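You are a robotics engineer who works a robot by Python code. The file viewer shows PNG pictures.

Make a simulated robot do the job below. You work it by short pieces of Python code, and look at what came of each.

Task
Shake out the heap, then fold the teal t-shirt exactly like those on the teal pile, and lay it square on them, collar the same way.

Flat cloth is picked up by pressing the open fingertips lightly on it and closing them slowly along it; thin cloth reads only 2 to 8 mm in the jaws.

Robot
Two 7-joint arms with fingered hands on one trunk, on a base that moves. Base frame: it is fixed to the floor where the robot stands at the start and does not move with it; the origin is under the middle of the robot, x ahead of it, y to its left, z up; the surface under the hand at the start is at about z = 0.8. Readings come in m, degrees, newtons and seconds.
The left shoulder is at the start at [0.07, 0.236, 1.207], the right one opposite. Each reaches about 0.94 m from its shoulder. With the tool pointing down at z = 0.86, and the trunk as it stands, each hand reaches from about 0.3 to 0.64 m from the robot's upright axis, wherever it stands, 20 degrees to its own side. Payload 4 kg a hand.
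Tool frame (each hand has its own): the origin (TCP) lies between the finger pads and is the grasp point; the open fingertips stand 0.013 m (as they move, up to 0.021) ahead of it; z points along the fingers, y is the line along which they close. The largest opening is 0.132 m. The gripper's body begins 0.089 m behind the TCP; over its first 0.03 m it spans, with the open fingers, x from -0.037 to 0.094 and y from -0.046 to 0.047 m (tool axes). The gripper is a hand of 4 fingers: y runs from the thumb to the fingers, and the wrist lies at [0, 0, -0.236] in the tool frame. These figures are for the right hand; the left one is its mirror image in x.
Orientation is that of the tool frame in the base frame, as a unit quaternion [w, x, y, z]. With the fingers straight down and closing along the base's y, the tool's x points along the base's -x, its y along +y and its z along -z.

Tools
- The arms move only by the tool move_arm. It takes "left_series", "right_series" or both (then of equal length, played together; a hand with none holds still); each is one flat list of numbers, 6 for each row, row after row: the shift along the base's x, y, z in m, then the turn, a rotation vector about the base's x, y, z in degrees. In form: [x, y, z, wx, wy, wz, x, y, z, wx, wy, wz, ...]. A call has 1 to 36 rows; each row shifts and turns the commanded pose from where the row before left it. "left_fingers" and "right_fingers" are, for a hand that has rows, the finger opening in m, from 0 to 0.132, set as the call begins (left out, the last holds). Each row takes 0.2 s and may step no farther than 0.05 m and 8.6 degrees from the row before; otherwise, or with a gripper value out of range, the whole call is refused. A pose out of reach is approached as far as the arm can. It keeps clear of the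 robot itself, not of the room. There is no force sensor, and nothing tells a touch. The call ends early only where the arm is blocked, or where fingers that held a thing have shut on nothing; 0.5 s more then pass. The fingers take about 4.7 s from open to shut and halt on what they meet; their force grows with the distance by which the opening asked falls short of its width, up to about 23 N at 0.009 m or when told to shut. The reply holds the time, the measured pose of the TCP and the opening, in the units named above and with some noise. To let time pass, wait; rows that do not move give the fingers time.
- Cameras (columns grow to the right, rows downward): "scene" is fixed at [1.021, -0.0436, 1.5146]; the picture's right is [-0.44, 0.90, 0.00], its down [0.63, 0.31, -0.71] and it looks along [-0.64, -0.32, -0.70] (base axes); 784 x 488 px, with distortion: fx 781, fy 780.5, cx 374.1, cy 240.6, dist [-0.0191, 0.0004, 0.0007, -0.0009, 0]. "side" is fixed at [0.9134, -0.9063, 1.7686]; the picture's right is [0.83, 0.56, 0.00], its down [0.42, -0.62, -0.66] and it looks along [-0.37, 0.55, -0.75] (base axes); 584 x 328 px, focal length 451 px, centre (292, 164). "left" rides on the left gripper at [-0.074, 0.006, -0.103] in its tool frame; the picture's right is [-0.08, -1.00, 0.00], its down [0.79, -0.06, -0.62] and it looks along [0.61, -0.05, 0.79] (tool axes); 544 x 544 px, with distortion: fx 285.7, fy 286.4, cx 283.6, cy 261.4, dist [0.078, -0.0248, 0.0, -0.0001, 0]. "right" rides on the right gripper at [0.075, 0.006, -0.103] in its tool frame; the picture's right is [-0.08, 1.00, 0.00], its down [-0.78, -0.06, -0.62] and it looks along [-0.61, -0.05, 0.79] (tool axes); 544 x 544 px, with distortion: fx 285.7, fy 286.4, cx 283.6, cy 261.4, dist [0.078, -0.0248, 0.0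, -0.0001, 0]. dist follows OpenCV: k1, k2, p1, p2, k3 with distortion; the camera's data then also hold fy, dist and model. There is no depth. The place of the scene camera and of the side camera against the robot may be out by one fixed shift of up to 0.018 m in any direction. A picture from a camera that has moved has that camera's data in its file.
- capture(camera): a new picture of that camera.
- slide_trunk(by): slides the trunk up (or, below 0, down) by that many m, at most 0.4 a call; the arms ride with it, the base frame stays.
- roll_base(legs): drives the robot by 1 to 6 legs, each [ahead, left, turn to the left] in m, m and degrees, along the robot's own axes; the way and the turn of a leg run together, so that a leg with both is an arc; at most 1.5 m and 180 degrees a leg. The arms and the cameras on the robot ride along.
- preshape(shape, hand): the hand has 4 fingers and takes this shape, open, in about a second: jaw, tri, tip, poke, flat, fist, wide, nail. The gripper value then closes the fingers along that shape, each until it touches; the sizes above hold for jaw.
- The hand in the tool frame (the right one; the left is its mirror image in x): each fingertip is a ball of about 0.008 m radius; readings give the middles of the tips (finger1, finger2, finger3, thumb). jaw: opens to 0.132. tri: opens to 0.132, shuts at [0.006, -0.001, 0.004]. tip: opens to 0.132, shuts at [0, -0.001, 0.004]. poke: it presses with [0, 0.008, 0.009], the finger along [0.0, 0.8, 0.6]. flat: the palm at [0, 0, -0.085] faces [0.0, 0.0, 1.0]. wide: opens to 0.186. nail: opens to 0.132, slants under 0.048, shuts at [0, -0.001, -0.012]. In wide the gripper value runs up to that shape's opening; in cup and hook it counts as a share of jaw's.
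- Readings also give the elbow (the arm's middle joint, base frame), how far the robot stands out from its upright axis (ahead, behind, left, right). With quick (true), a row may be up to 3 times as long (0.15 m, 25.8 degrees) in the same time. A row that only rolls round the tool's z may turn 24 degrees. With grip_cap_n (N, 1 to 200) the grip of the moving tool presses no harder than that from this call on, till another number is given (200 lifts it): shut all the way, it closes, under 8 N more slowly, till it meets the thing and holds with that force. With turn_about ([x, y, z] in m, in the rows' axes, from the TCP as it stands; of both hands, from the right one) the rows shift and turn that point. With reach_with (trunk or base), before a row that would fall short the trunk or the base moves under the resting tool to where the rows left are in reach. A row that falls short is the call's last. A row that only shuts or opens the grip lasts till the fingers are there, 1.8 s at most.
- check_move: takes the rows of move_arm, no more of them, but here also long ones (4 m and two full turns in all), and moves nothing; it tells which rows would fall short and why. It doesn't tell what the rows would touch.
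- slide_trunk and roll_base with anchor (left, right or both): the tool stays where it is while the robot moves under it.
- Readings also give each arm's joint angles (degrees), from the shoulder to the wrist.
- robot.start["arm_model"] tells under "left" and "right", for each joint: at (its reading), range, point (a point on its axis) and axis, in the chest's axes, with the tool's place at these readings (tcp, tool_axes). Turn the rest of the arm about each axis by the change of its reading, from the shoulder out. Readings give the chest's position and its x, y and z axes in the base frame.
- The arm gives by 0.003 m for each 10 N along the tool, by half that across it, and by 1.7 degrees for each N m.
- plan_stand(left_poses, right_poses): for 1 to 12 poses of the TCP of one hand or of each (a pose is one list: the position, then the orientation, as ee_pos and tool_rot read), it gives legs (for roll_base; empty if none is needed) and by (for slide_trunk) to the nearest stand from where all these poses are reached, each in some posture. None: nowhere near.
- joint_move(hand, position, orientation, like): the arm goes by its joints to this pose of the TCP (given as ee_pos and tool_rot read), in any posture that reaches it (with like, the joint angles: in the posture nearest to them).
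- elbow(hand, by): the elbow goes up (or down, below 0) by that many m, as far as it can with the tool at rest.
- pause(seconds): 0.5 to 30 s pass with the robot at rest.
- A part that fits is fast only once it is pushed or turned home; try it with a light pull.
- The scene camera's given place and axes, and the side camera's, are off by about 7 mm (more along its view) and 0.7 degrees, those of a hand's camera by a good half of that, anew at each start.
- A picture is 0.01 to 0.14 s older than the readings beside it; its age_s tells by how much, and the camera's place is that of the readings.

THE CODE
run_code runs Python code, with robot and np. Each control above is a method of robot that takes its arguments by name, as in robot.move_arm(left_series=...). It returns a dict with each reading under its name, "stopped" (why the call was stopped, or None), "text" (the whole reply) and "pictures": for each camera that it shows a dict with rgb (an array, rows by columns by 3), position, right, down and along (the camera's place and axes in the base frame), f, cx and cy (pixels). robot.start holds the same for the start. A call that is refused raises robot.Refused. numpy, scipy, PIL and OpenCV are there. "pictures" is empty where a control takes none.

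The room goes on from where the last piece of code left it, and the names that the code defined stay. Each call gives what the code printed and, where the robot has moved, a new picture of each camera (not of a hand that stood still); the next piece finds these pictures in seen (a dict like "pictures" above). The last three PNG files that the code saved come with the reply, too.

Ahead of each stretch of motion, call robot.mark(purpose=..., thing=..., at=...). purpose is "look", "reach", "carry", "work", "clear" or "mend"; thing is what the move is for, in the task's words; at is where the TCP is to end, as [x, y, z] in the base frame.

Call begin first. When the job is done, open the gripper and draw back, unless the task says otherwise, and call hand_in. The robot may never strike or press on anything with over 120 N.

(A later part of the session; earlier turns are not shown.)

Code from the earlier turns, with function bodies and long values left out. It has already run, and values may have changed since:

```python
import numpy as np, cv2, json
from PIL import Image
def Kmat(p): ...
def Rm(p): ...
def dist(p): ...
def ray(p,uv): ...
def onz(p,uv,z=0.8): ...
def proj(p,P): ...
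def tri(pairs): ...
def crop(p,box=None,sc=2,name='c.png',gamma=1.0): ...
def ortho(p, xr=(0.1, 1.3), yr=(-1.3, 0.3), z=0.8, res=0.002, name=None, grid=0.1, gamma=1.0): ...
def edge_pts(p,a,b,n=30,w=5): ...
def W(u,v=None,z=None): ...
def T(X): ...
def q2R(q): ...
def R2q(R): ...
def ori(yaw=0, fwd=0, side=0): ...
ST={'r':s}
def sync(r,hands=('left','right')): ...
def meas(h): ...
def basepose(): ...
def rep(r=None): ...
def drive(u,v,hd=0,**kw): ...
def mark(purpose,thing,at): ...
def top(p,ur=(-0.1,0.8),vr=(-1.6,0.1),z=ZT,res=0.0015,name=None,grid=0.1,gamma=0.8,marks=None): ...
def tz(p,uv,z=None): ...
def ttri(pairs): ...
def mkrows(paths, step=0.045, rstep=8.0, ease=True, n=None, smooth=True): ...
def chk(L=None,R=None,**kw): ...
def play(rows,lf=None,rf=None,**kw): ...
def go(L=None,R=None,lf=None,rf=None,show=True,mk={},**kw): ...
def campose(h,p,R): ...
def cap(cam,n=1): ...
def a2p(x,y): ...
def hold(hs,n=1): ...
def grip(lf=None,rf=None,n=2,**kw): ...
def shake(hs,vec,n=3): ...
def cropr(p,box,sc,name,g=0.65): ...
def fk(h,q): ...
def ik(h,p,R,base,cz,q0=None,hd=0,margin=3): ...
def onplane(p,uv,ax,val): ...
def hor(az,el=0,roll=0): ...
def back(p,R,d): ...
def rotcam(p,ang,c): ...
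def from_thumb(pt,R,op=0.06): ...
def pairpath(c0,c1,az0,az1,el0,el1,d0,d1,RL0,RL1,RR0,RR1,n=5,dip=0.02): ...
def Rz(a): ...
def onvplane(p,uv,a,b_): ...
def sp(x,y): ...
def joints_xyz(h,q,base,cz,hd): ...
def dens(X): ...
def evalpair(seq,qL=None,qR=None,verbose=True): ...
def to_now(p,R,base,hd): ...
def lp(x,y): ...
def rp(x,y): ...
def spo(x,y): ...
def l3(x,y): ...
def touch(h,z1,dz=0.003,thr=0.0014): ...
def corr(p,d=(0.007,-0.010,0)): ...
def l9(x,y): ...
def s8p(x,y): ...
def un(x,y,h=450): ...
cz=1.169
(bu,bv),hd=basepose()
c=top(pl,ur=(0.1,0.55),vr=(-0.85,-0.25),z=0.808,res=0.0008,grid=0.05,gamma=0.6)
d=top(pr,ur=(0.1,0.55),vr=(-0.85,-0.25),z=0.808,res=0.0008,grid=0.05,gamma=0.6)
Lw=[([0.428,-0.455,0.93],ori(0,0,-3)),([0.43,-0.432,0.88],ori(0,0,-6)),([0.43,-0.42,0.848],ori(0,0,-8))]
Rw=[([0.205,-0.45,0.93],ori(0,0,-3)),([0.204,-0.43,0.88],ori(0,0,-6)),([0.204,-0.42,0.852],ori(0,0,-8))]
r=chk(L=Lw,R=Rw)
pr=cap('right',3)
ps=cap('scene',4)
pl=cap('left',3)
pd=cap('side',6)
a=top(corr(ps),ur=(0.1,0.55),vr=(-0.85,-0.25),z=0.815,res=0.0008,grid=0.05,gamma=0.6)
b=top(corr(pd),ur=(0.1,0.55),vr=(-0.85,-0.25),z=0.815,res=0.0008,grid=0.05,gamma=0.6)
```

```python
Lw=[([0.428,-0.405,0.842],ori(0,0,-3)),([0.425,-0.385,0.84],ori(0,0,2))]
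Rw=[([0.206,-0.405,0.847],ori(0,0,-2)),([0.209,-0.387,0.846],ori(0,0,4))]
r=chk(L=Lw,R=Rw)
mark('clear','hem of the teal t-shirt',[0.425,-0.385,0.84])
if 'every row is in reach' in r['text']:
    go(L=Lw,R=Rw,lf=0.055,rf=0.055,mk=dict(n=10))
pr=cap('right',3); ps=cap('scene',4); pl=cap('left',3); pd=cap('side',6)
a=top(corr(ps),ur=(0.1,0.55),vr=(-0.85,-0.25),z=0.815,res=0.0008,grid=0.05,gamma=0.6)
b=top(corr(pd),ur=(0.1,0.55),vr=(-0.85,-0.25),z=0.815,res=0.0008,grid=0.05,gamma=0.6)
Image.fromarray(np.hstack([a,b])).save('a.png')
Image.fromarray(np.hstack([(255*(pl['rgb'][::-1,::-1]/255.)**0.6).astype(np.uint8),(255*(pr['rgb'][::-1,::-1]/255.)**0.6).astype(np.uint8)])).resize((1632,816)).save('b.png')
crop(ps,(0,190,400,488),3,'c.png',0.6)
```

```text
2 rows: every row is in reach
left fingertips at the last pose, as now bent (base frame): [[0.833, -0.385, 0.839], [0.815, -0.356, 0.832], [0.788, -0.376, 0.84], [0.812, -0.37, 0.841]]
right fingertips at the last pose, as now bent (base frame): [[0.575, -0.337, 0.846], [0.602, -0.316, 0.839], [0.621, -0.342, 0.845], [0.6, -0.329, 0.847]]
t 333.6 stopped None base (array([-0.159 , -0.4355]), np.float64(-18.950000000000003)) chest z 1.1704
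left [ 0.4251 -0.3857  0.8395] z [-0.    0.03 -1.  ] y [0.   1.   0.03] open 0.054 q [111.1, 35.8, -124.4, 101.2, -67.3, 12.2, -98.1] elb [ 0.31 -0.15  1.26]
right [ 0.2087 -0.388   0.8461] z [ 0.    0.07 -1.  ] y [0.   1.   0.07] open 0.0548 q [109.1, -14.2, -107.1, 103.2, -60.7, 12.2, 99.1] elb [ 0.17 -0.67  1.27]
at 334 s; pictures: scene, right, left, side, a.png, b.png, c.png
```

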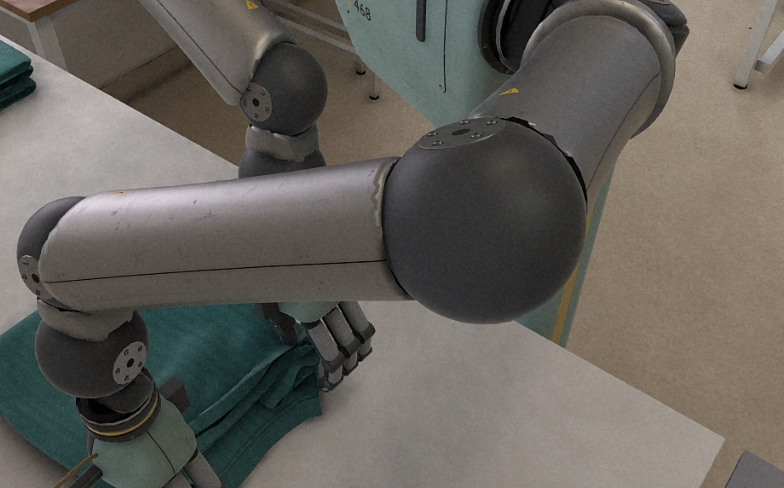

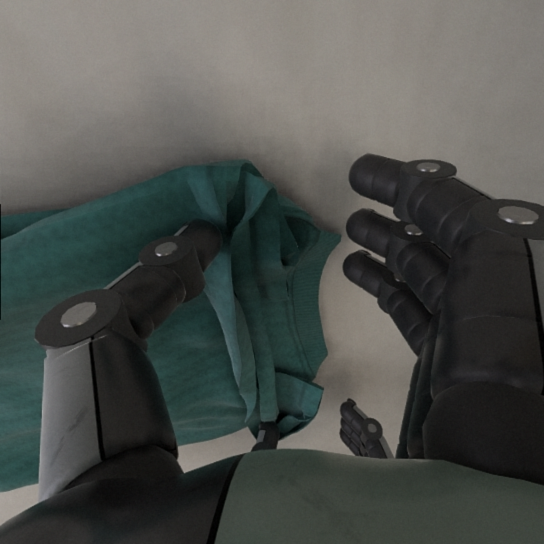

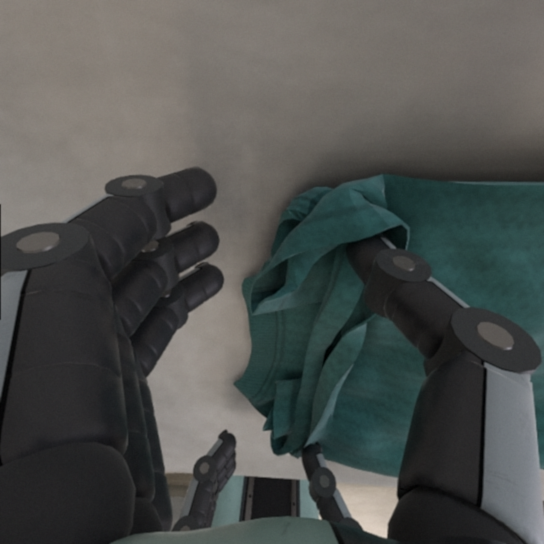

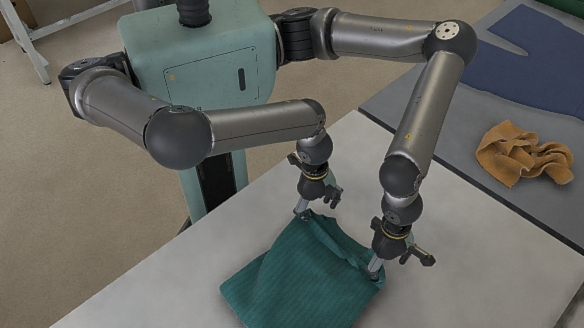

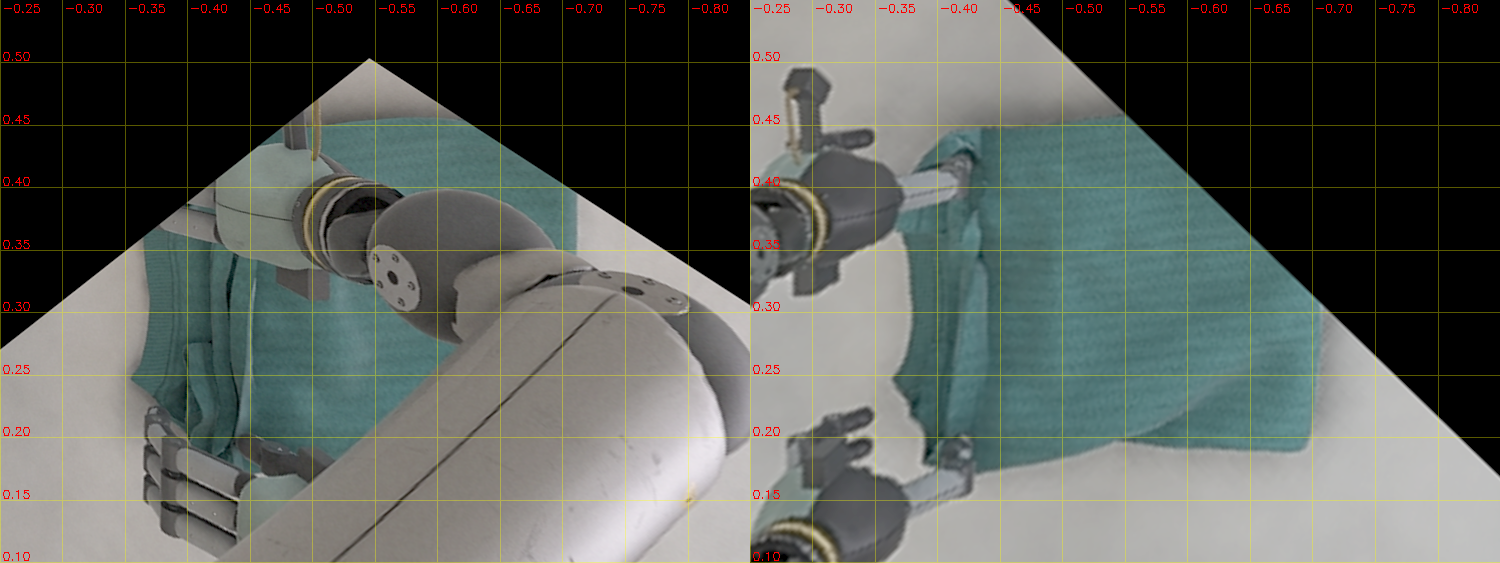

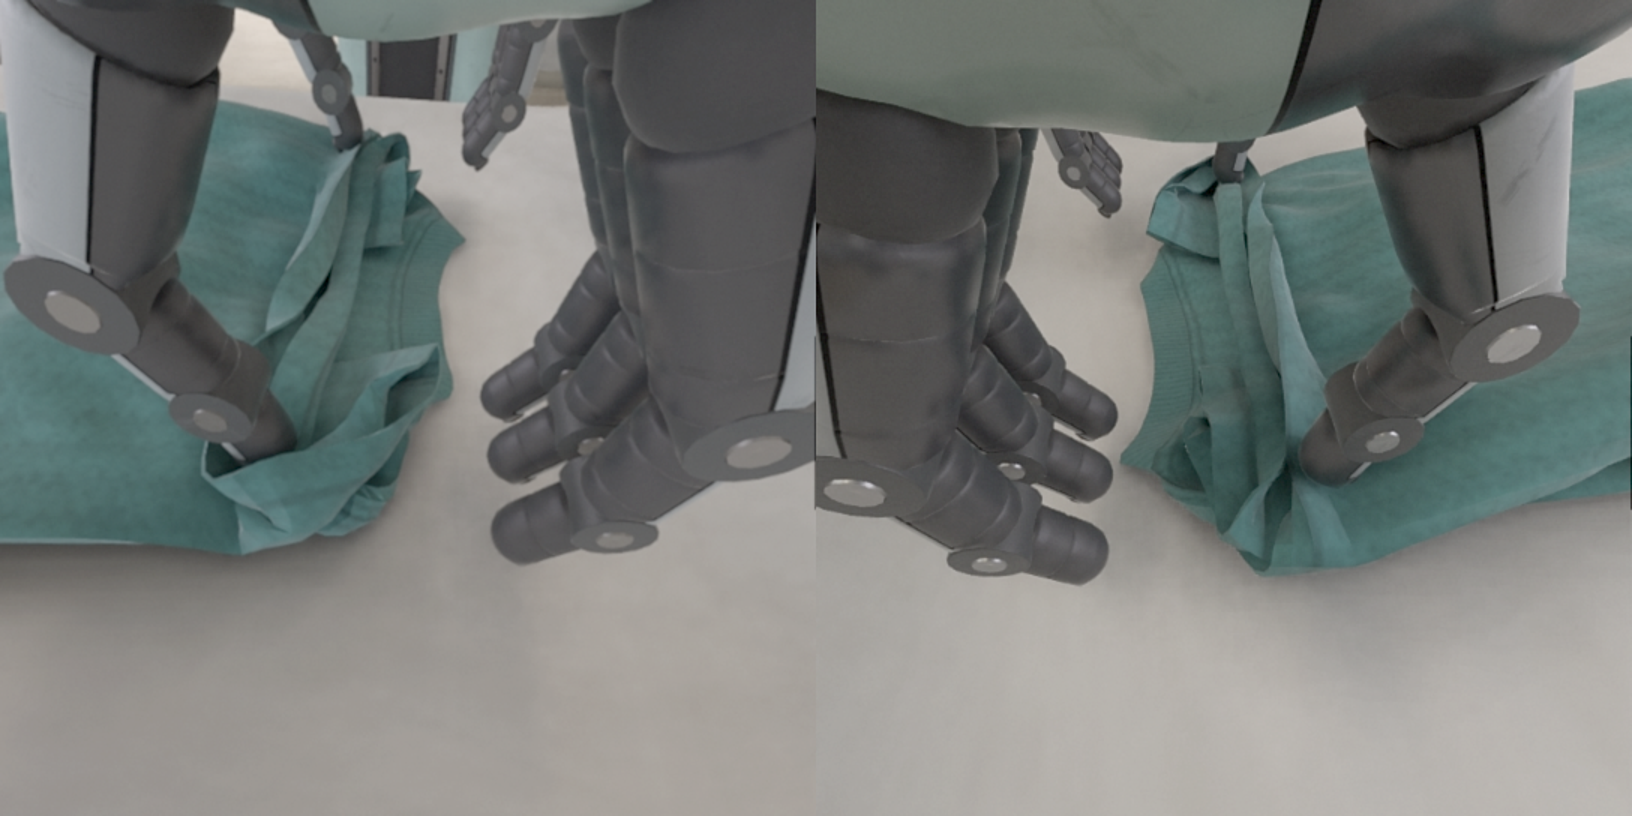

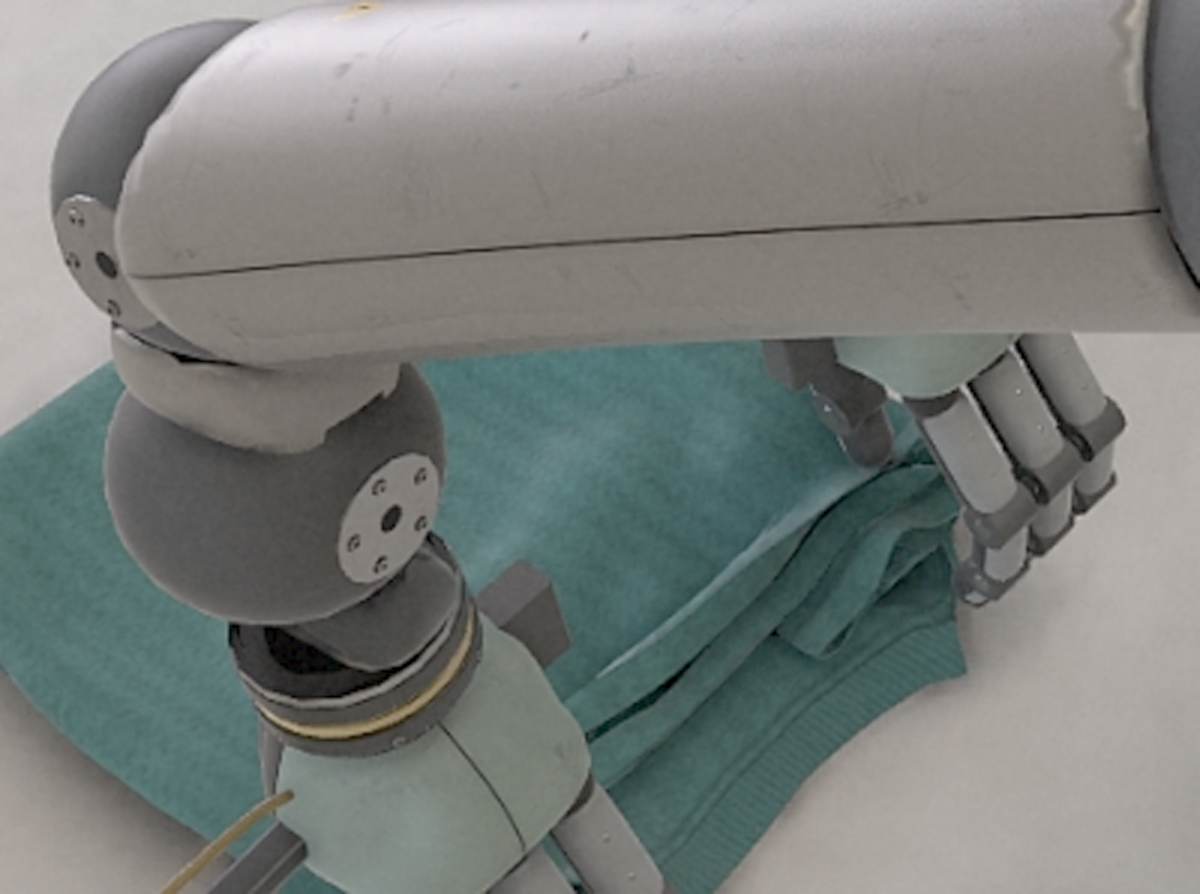

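```python
mark('reach','shoulder corners of the folded teal t-shirt',[0.41,-0.41,0.816])
Lw=[([0.422,-0.385,0.875],ori(0,0,1)),([0.412,-0.415,0.89],ori(0,0,0))]
Rw=[([0.211,-0.39,0.878],ori(0,0,2)),([0.22,-0.42,0.89],ori(0,0,0))]
go(L=Lw,R=Rw,lf=0.075,rf=0.075,mk=dict(step=0.02))
pr=cap('right',4); ps=cap('scene',4); pl=cap('left',4); pd=cap('side',6)
c=top(pl,ur=(0.13,0.5),vr=(-0.65,-0.3),z=0.82,res=0.0005,grid=0.05,gamma=0.6)
d=top(pr,ur=(0.13,0.5),vr=(-0.65,-0.3),z=0.82,res=0.0005,grid=0.05,gamma=0.6)
Image.fromarray(np.hstack([c,d])).save('a.png')
Image.fromarray(np.hstack([(255*(pl['rgb'][::-1,::-1]/255.)**0.6).astype(np.uint8),(255*(pr['rgb'][::-1,::-1]/255.)**0.6).astype(np.uint8)])).resize((1632,816)).save('b.png')
crop(pd,(200,170,420,328),5,'c.png',0.6)
```

```text
t 335.5 stopped None base (array([-0.159 , -0.4355]), np.float64(-18.950000000000003)) chest z 1.1694
left [ 0.4117 -0.4162  0.8893] z [-0. -0. -1.] y [ 0.  1. -0.] open 0.0747 q [115.1, 34.4, -119.9, 103.3, -70.7, 16.4, -94.4] elb [ 0.31 -0.16  1.28]
right [ 0.2195 -0.4215  0.8901] z [ 0.  0. -1.] y [0. 1. 0.] open 0.0744 q [115.2, -11.1, -104.7, 104.3, -64.8, 18.8, 97.3] elb [ 0.15 -0.69  1.3 ]
at 335 s; pictures: scene, right, left, side, a.png, b.png, c.png
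```

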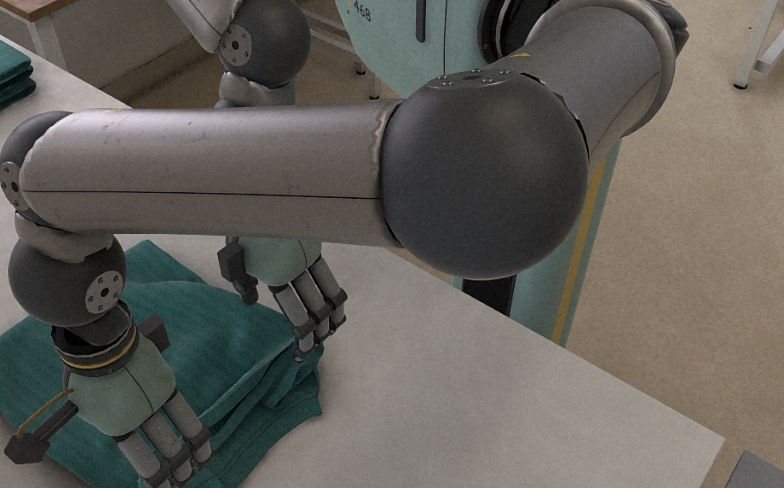

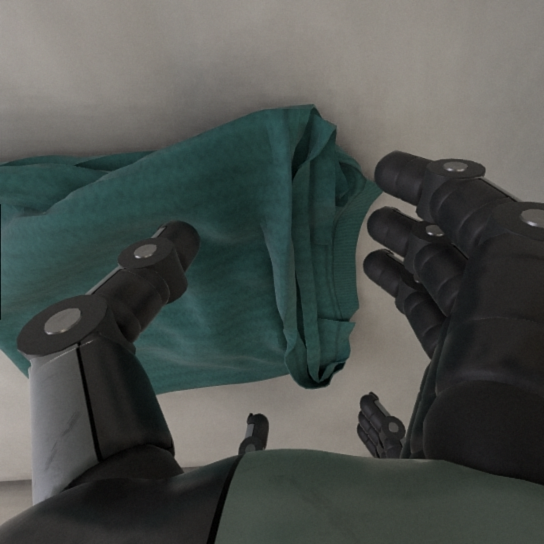

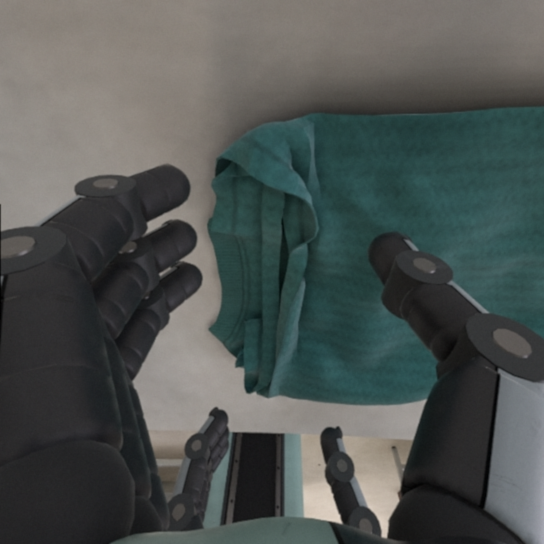

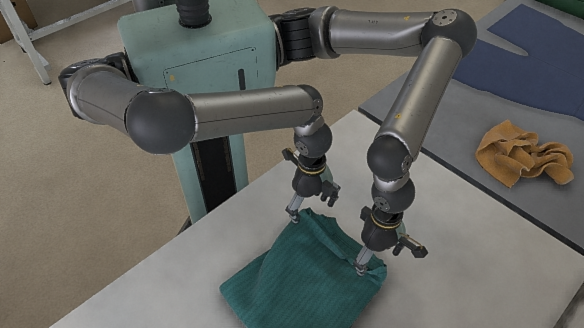

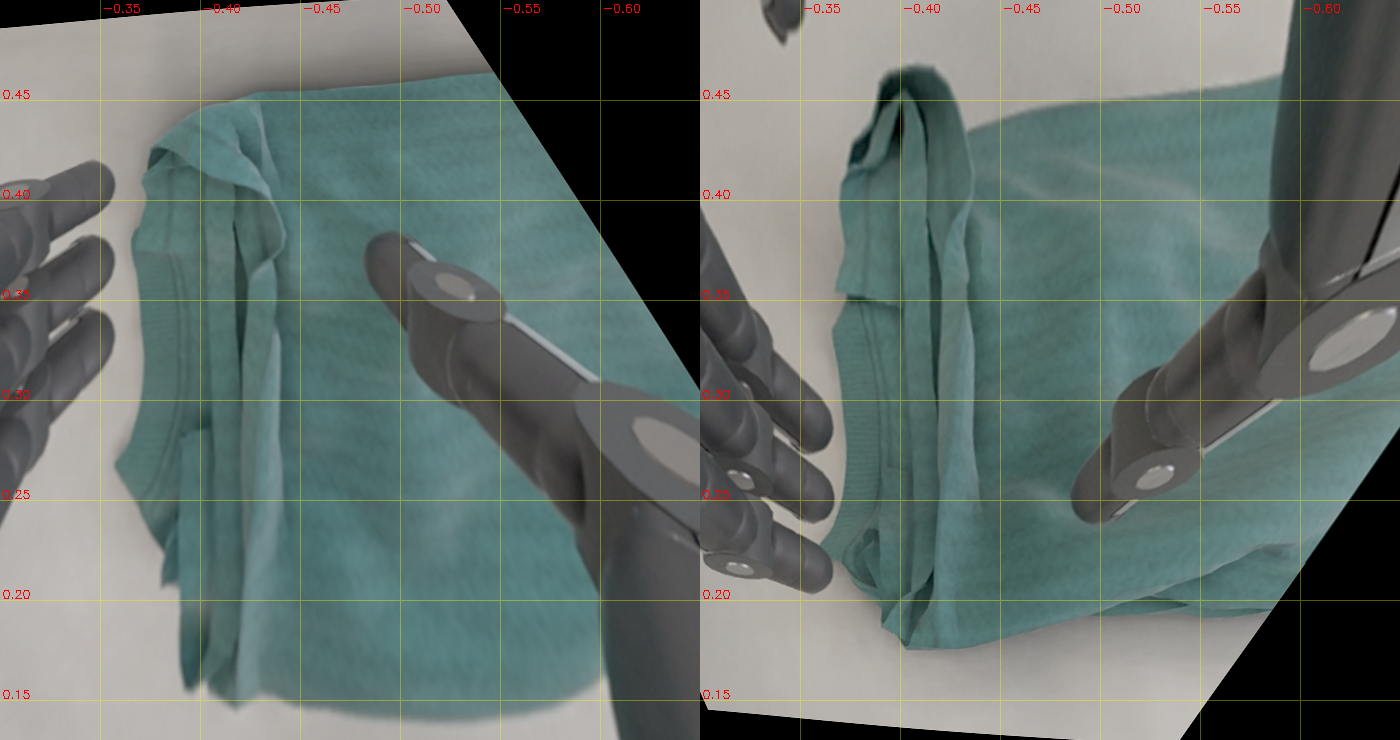

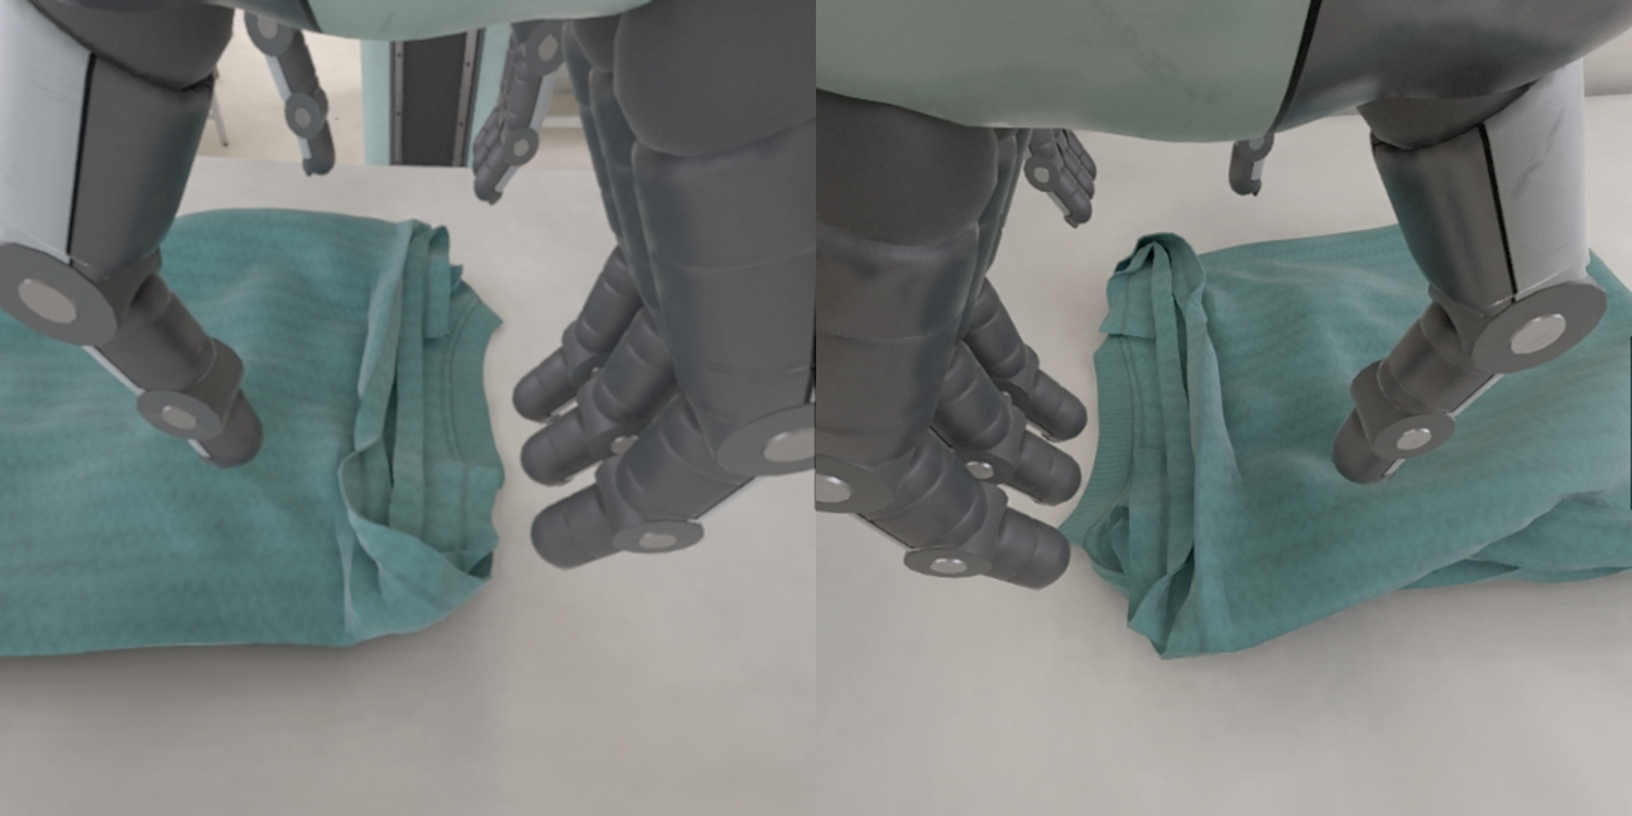

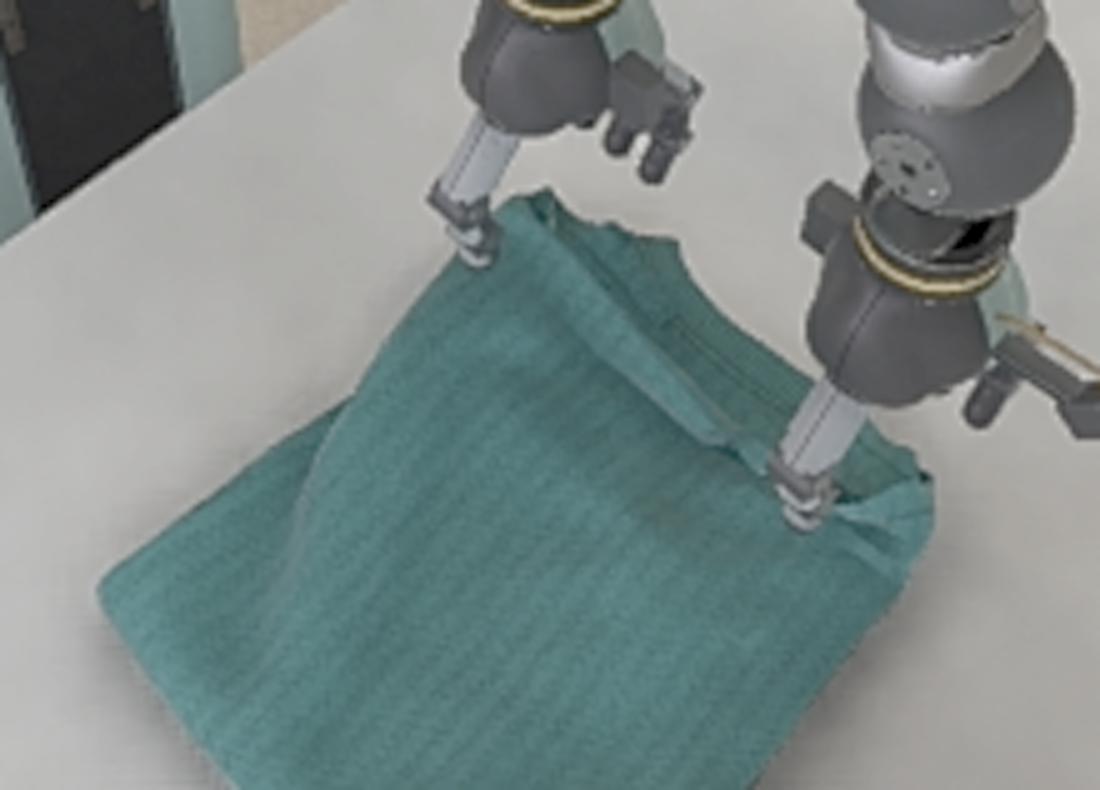

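```python
Lw=[([0.416,-0.395,0.85],ori(0,0,-10)),([0.416,-0.395,0.8195],ori(0,0,-10))]
Rw=[([0.213,-0.40,0.855],ori(0,0,-10)),([0.213,-0.40,0.8195],ori(0,0,-10))]
r=chk(L=Lw,R=Rw)
b,hd=basepose()
evalpair([(Lw[-1][0],Lw[-1][1],Rw[-1][0],Rw[-1][1],b,cz,hd)])
```

```text
3 rows: every row is in reach
left fingertips at the last pose, as now bent (base frame): [[0.833, -0.342, 0.805], [0.81, -0.337, 0.806], [0.788, -0.333, 0.806], [0.792, -0.426, 0.823]]
right fingertips at the last pose, as now bent (base frame): [[0.587, -0.295, 0.806], [0.609, -0.301, 0.807], [0.632, -0.306, 0.807], [0.591, -0.39, 0.824]]
L [ 107   45 -123  105  -58    9 -102] 0.0 R [  98  -20 -103   92  -81    7   93] 0.018 gap 0.20
at 335 s; pictures: scene, side
```

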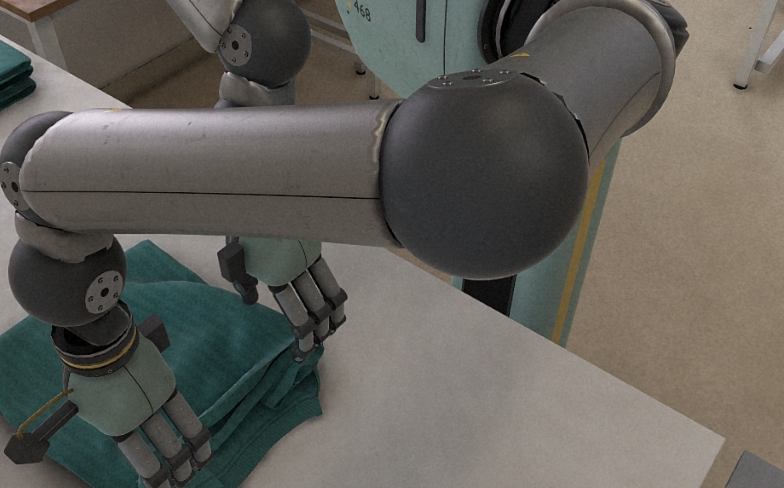

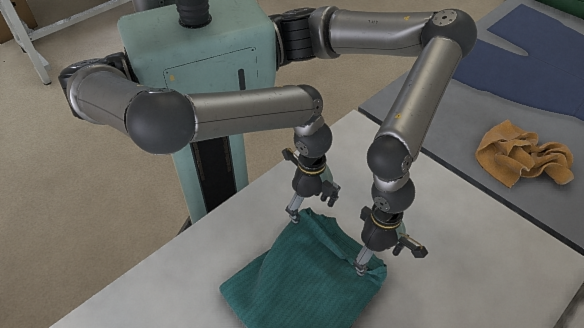

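```python
Lw=[([0.416,-0.395,0.85],ori(0,0,-10)),([0.416,-0.395,0.820],ori(0,0,-10))]
Rw=[([0.213,-0.401,0.855],ori(0,0,-7)),([0.213,-0.401,0.8185],ori(0,0,-7))]
go(L=Lw,R=Rw,lf=0.055,rf=0.055,mk=dict(step=0.012))
pl=cap('left',3); pr=cap('right',3)
Image.fromarray(np.hstack([(255*(pl['rgb'][::-1,::-1]/255.)**0.6).astype(np.uint8),(255*(pr['rgb'][::-1,::-1]/255.)**0.6).astype(np.uint8)])).resize((1632,816)).save('a.png')
print(ST['r']['left_fingertips'],ST['r']['right_fingertips'])
```

```text
t 337.4 stopped None base (array([-0.159 , -0.4355]), np.float64(-18.950000000000003)) chest z 1.1697
left [ 0.4161 -0.3969  0.8199] z [ 0.   -0.18 -0.98] y [-0.    0.98 -0.18] open 0.0544 q [108.0, 45.1, -123.0, 106.3, -57.4, 8.3, -100.6] elb [ 0.3  -0.1   1.23]
right [ 0.2124 -0.4028  0.8186] z [ 0.   -0.12 -0.99] y [ 0.    0.99 -0.12] open 0.0548 q [107.7, -22.9, -110.4, 95.1, -68.6, 14.6, 97.4] elb [ 0.17 -0.62  1.25]
[[-0.0225, 0.0357, 0.004], [-0.0001, 0.0358, 0.0049], [0.0228, 0.0363, 0.006], [0.0004, -0.0377, 0.0035]] [[0.0228, 0.0347, 0.0053], [-0.0001, 0.036, 0.0049], [-0.0229, 0.0358, 0.0047], [0.0, -0.0364, 0.004]]
at 338 s; pictures: scene, right, left, side, a.png
```

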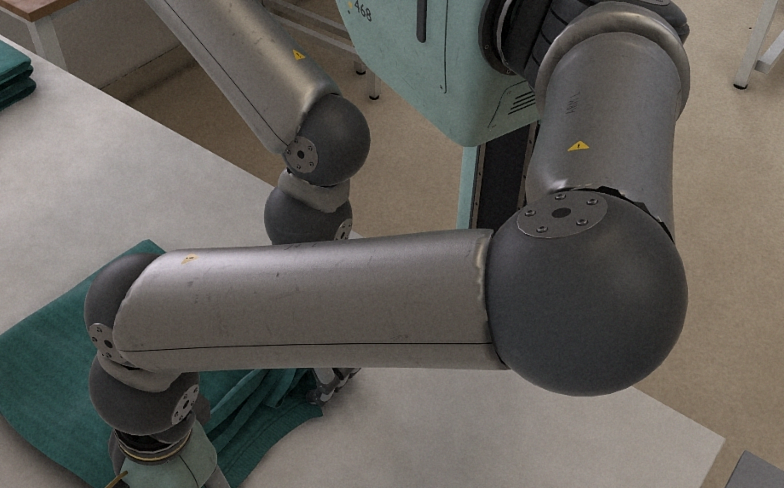

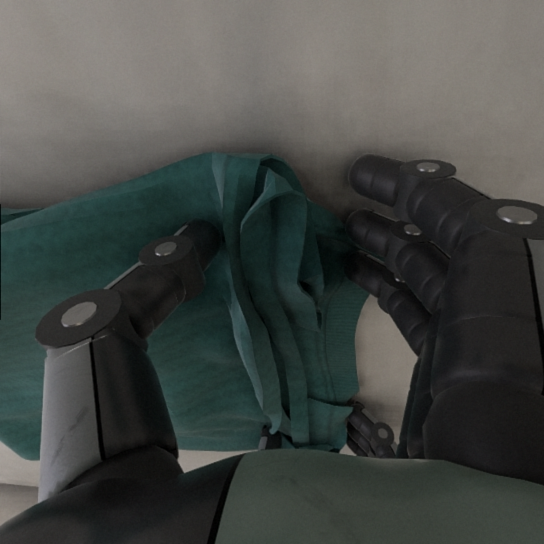

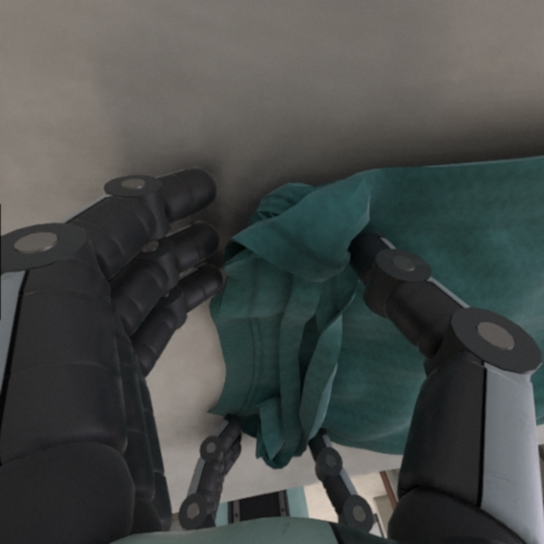

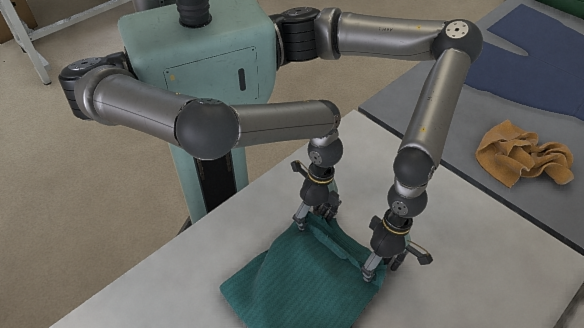

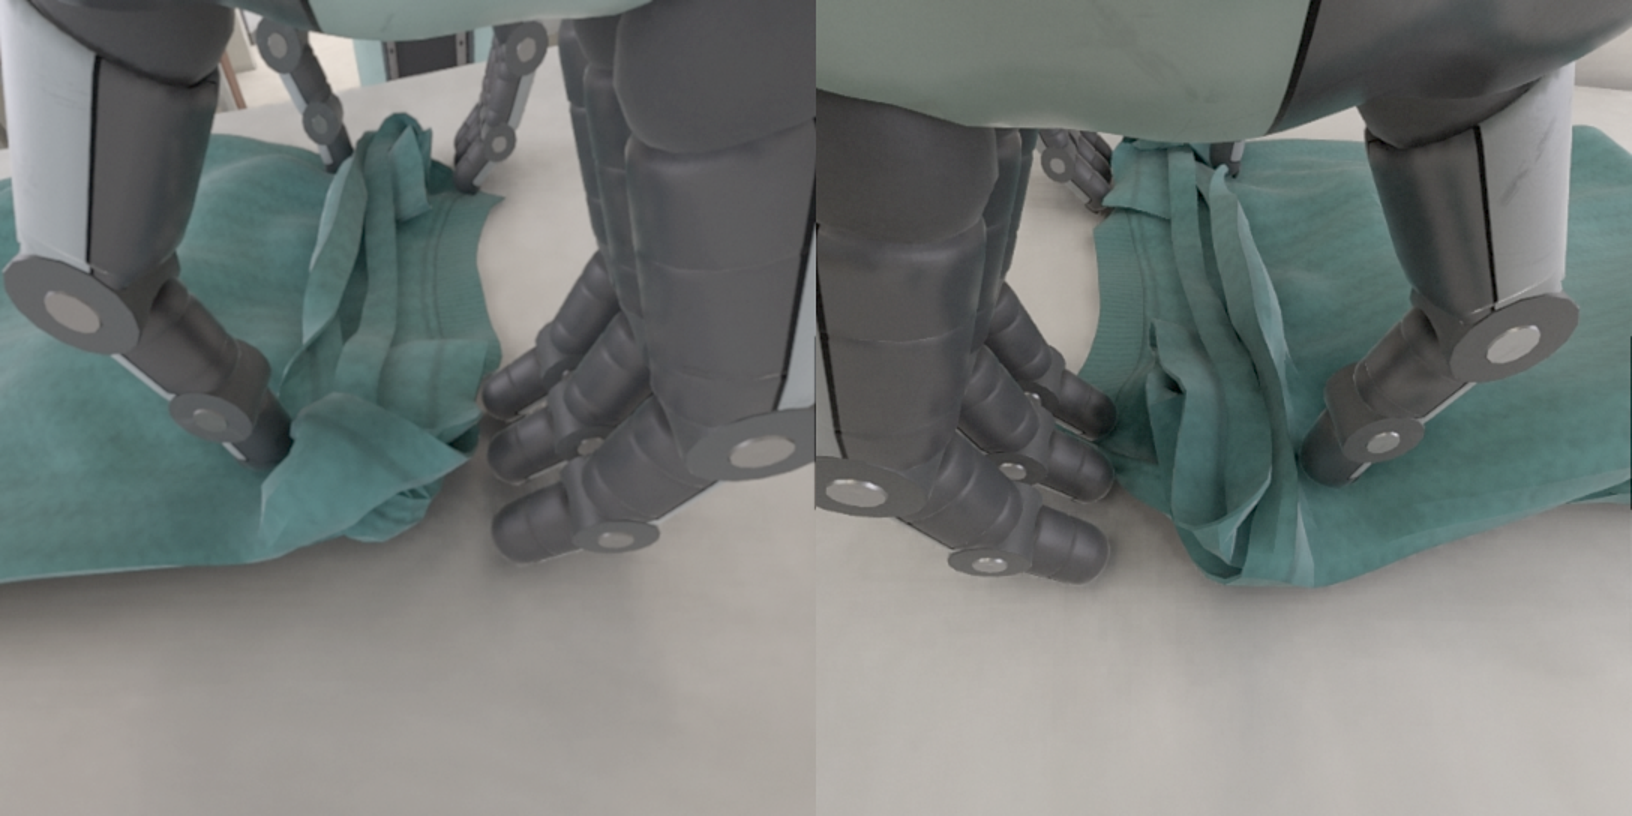

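```python
go(L=[([0.416,-0.405,0.816],ori(0,0,-10))],R=[([0.213,-0.411,0.8155],ori(0,0,-7))],lf=0.0,rf=0.0,mk=dict(n=10),show=False)
grip(lf=0.0,rf=0.0,n=1)
mark('carry','folded teal t-shirt',[0.35,-1.147,0.885])
go(L=[([0.417,-0.41,0.85],ori(0,0,-10)),([0.419,-0.425,0.90],ori(0,0,-8))],R=[([0.212,-0.416,0.85],ori(0,0,-7)),([0.21,-0.43,0.90],ori(0,0,-7))],mk=dict(step=0.02))
pl=cap('left',3); pr=cap('right',3); ps=cap('scene',3); pd=cap('side',4)
Image.fromarray(np.hstack([(255*(pl['rgb'][::-1,::-1]/255.)**0.6).astype(np.uint8),(255*(pr['rgb'][::-1,::-1]/255.)**0.6).astype(np.uint8)])).resize((1632,816)).save('a.png')
crop(ps,(0,190,400,488),3,'b.png',0.55)
crop(pd,(200,150,420,328),5,'c.png',0.6)
```

```text
left open 0.003 [[-0.0232, -0.0069, 0.0012], [0.0004, 0.0079, 0.0067], [0.0232, 0.0024, 0.0052], [-0.0005, -0.0139, 0.0023]] dz [ 0.0001 -0.0013  0.0019]
right open 0.0007 [[0.0228, -0.0038, 0.0033], [-0.0006, 0.0086, 0.0077], [-0.0232, 0.0009, 0.0042], [-0.0002, -0.0136, 0.0028]] dz [ 0.0003 -0.0005  0.0026]
t 342.8
t 344.3 stopped None base (array([-0.159 , -0.4355]), np.float64(-18.950000000000003)) chest z 1.169
left [ 0.4197 -0.4266  0.8995] z [ 0.   -0.14 -0.99] y [ 0.    0.99 -0.14] open 0.0026 q [114.9, 40.0, -118.0, 104.5, -65.9, 16.3, -96.6] elb [ 0.3  -0.13  1.28]
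right [ 0.2104 -0.4319  0.9   ] z [ 0.   -0.12 -0.99] y [ 0.    0.99 -0.12] open 0.0004 q [118.5, -15.3, -104.3, 103.1, -69.5, 22.6, 98.2] elb [ 0.15 -0.66  1.32]
at 346 s; pictures: scene, right, left, side, a.png, b.png, c.png
```

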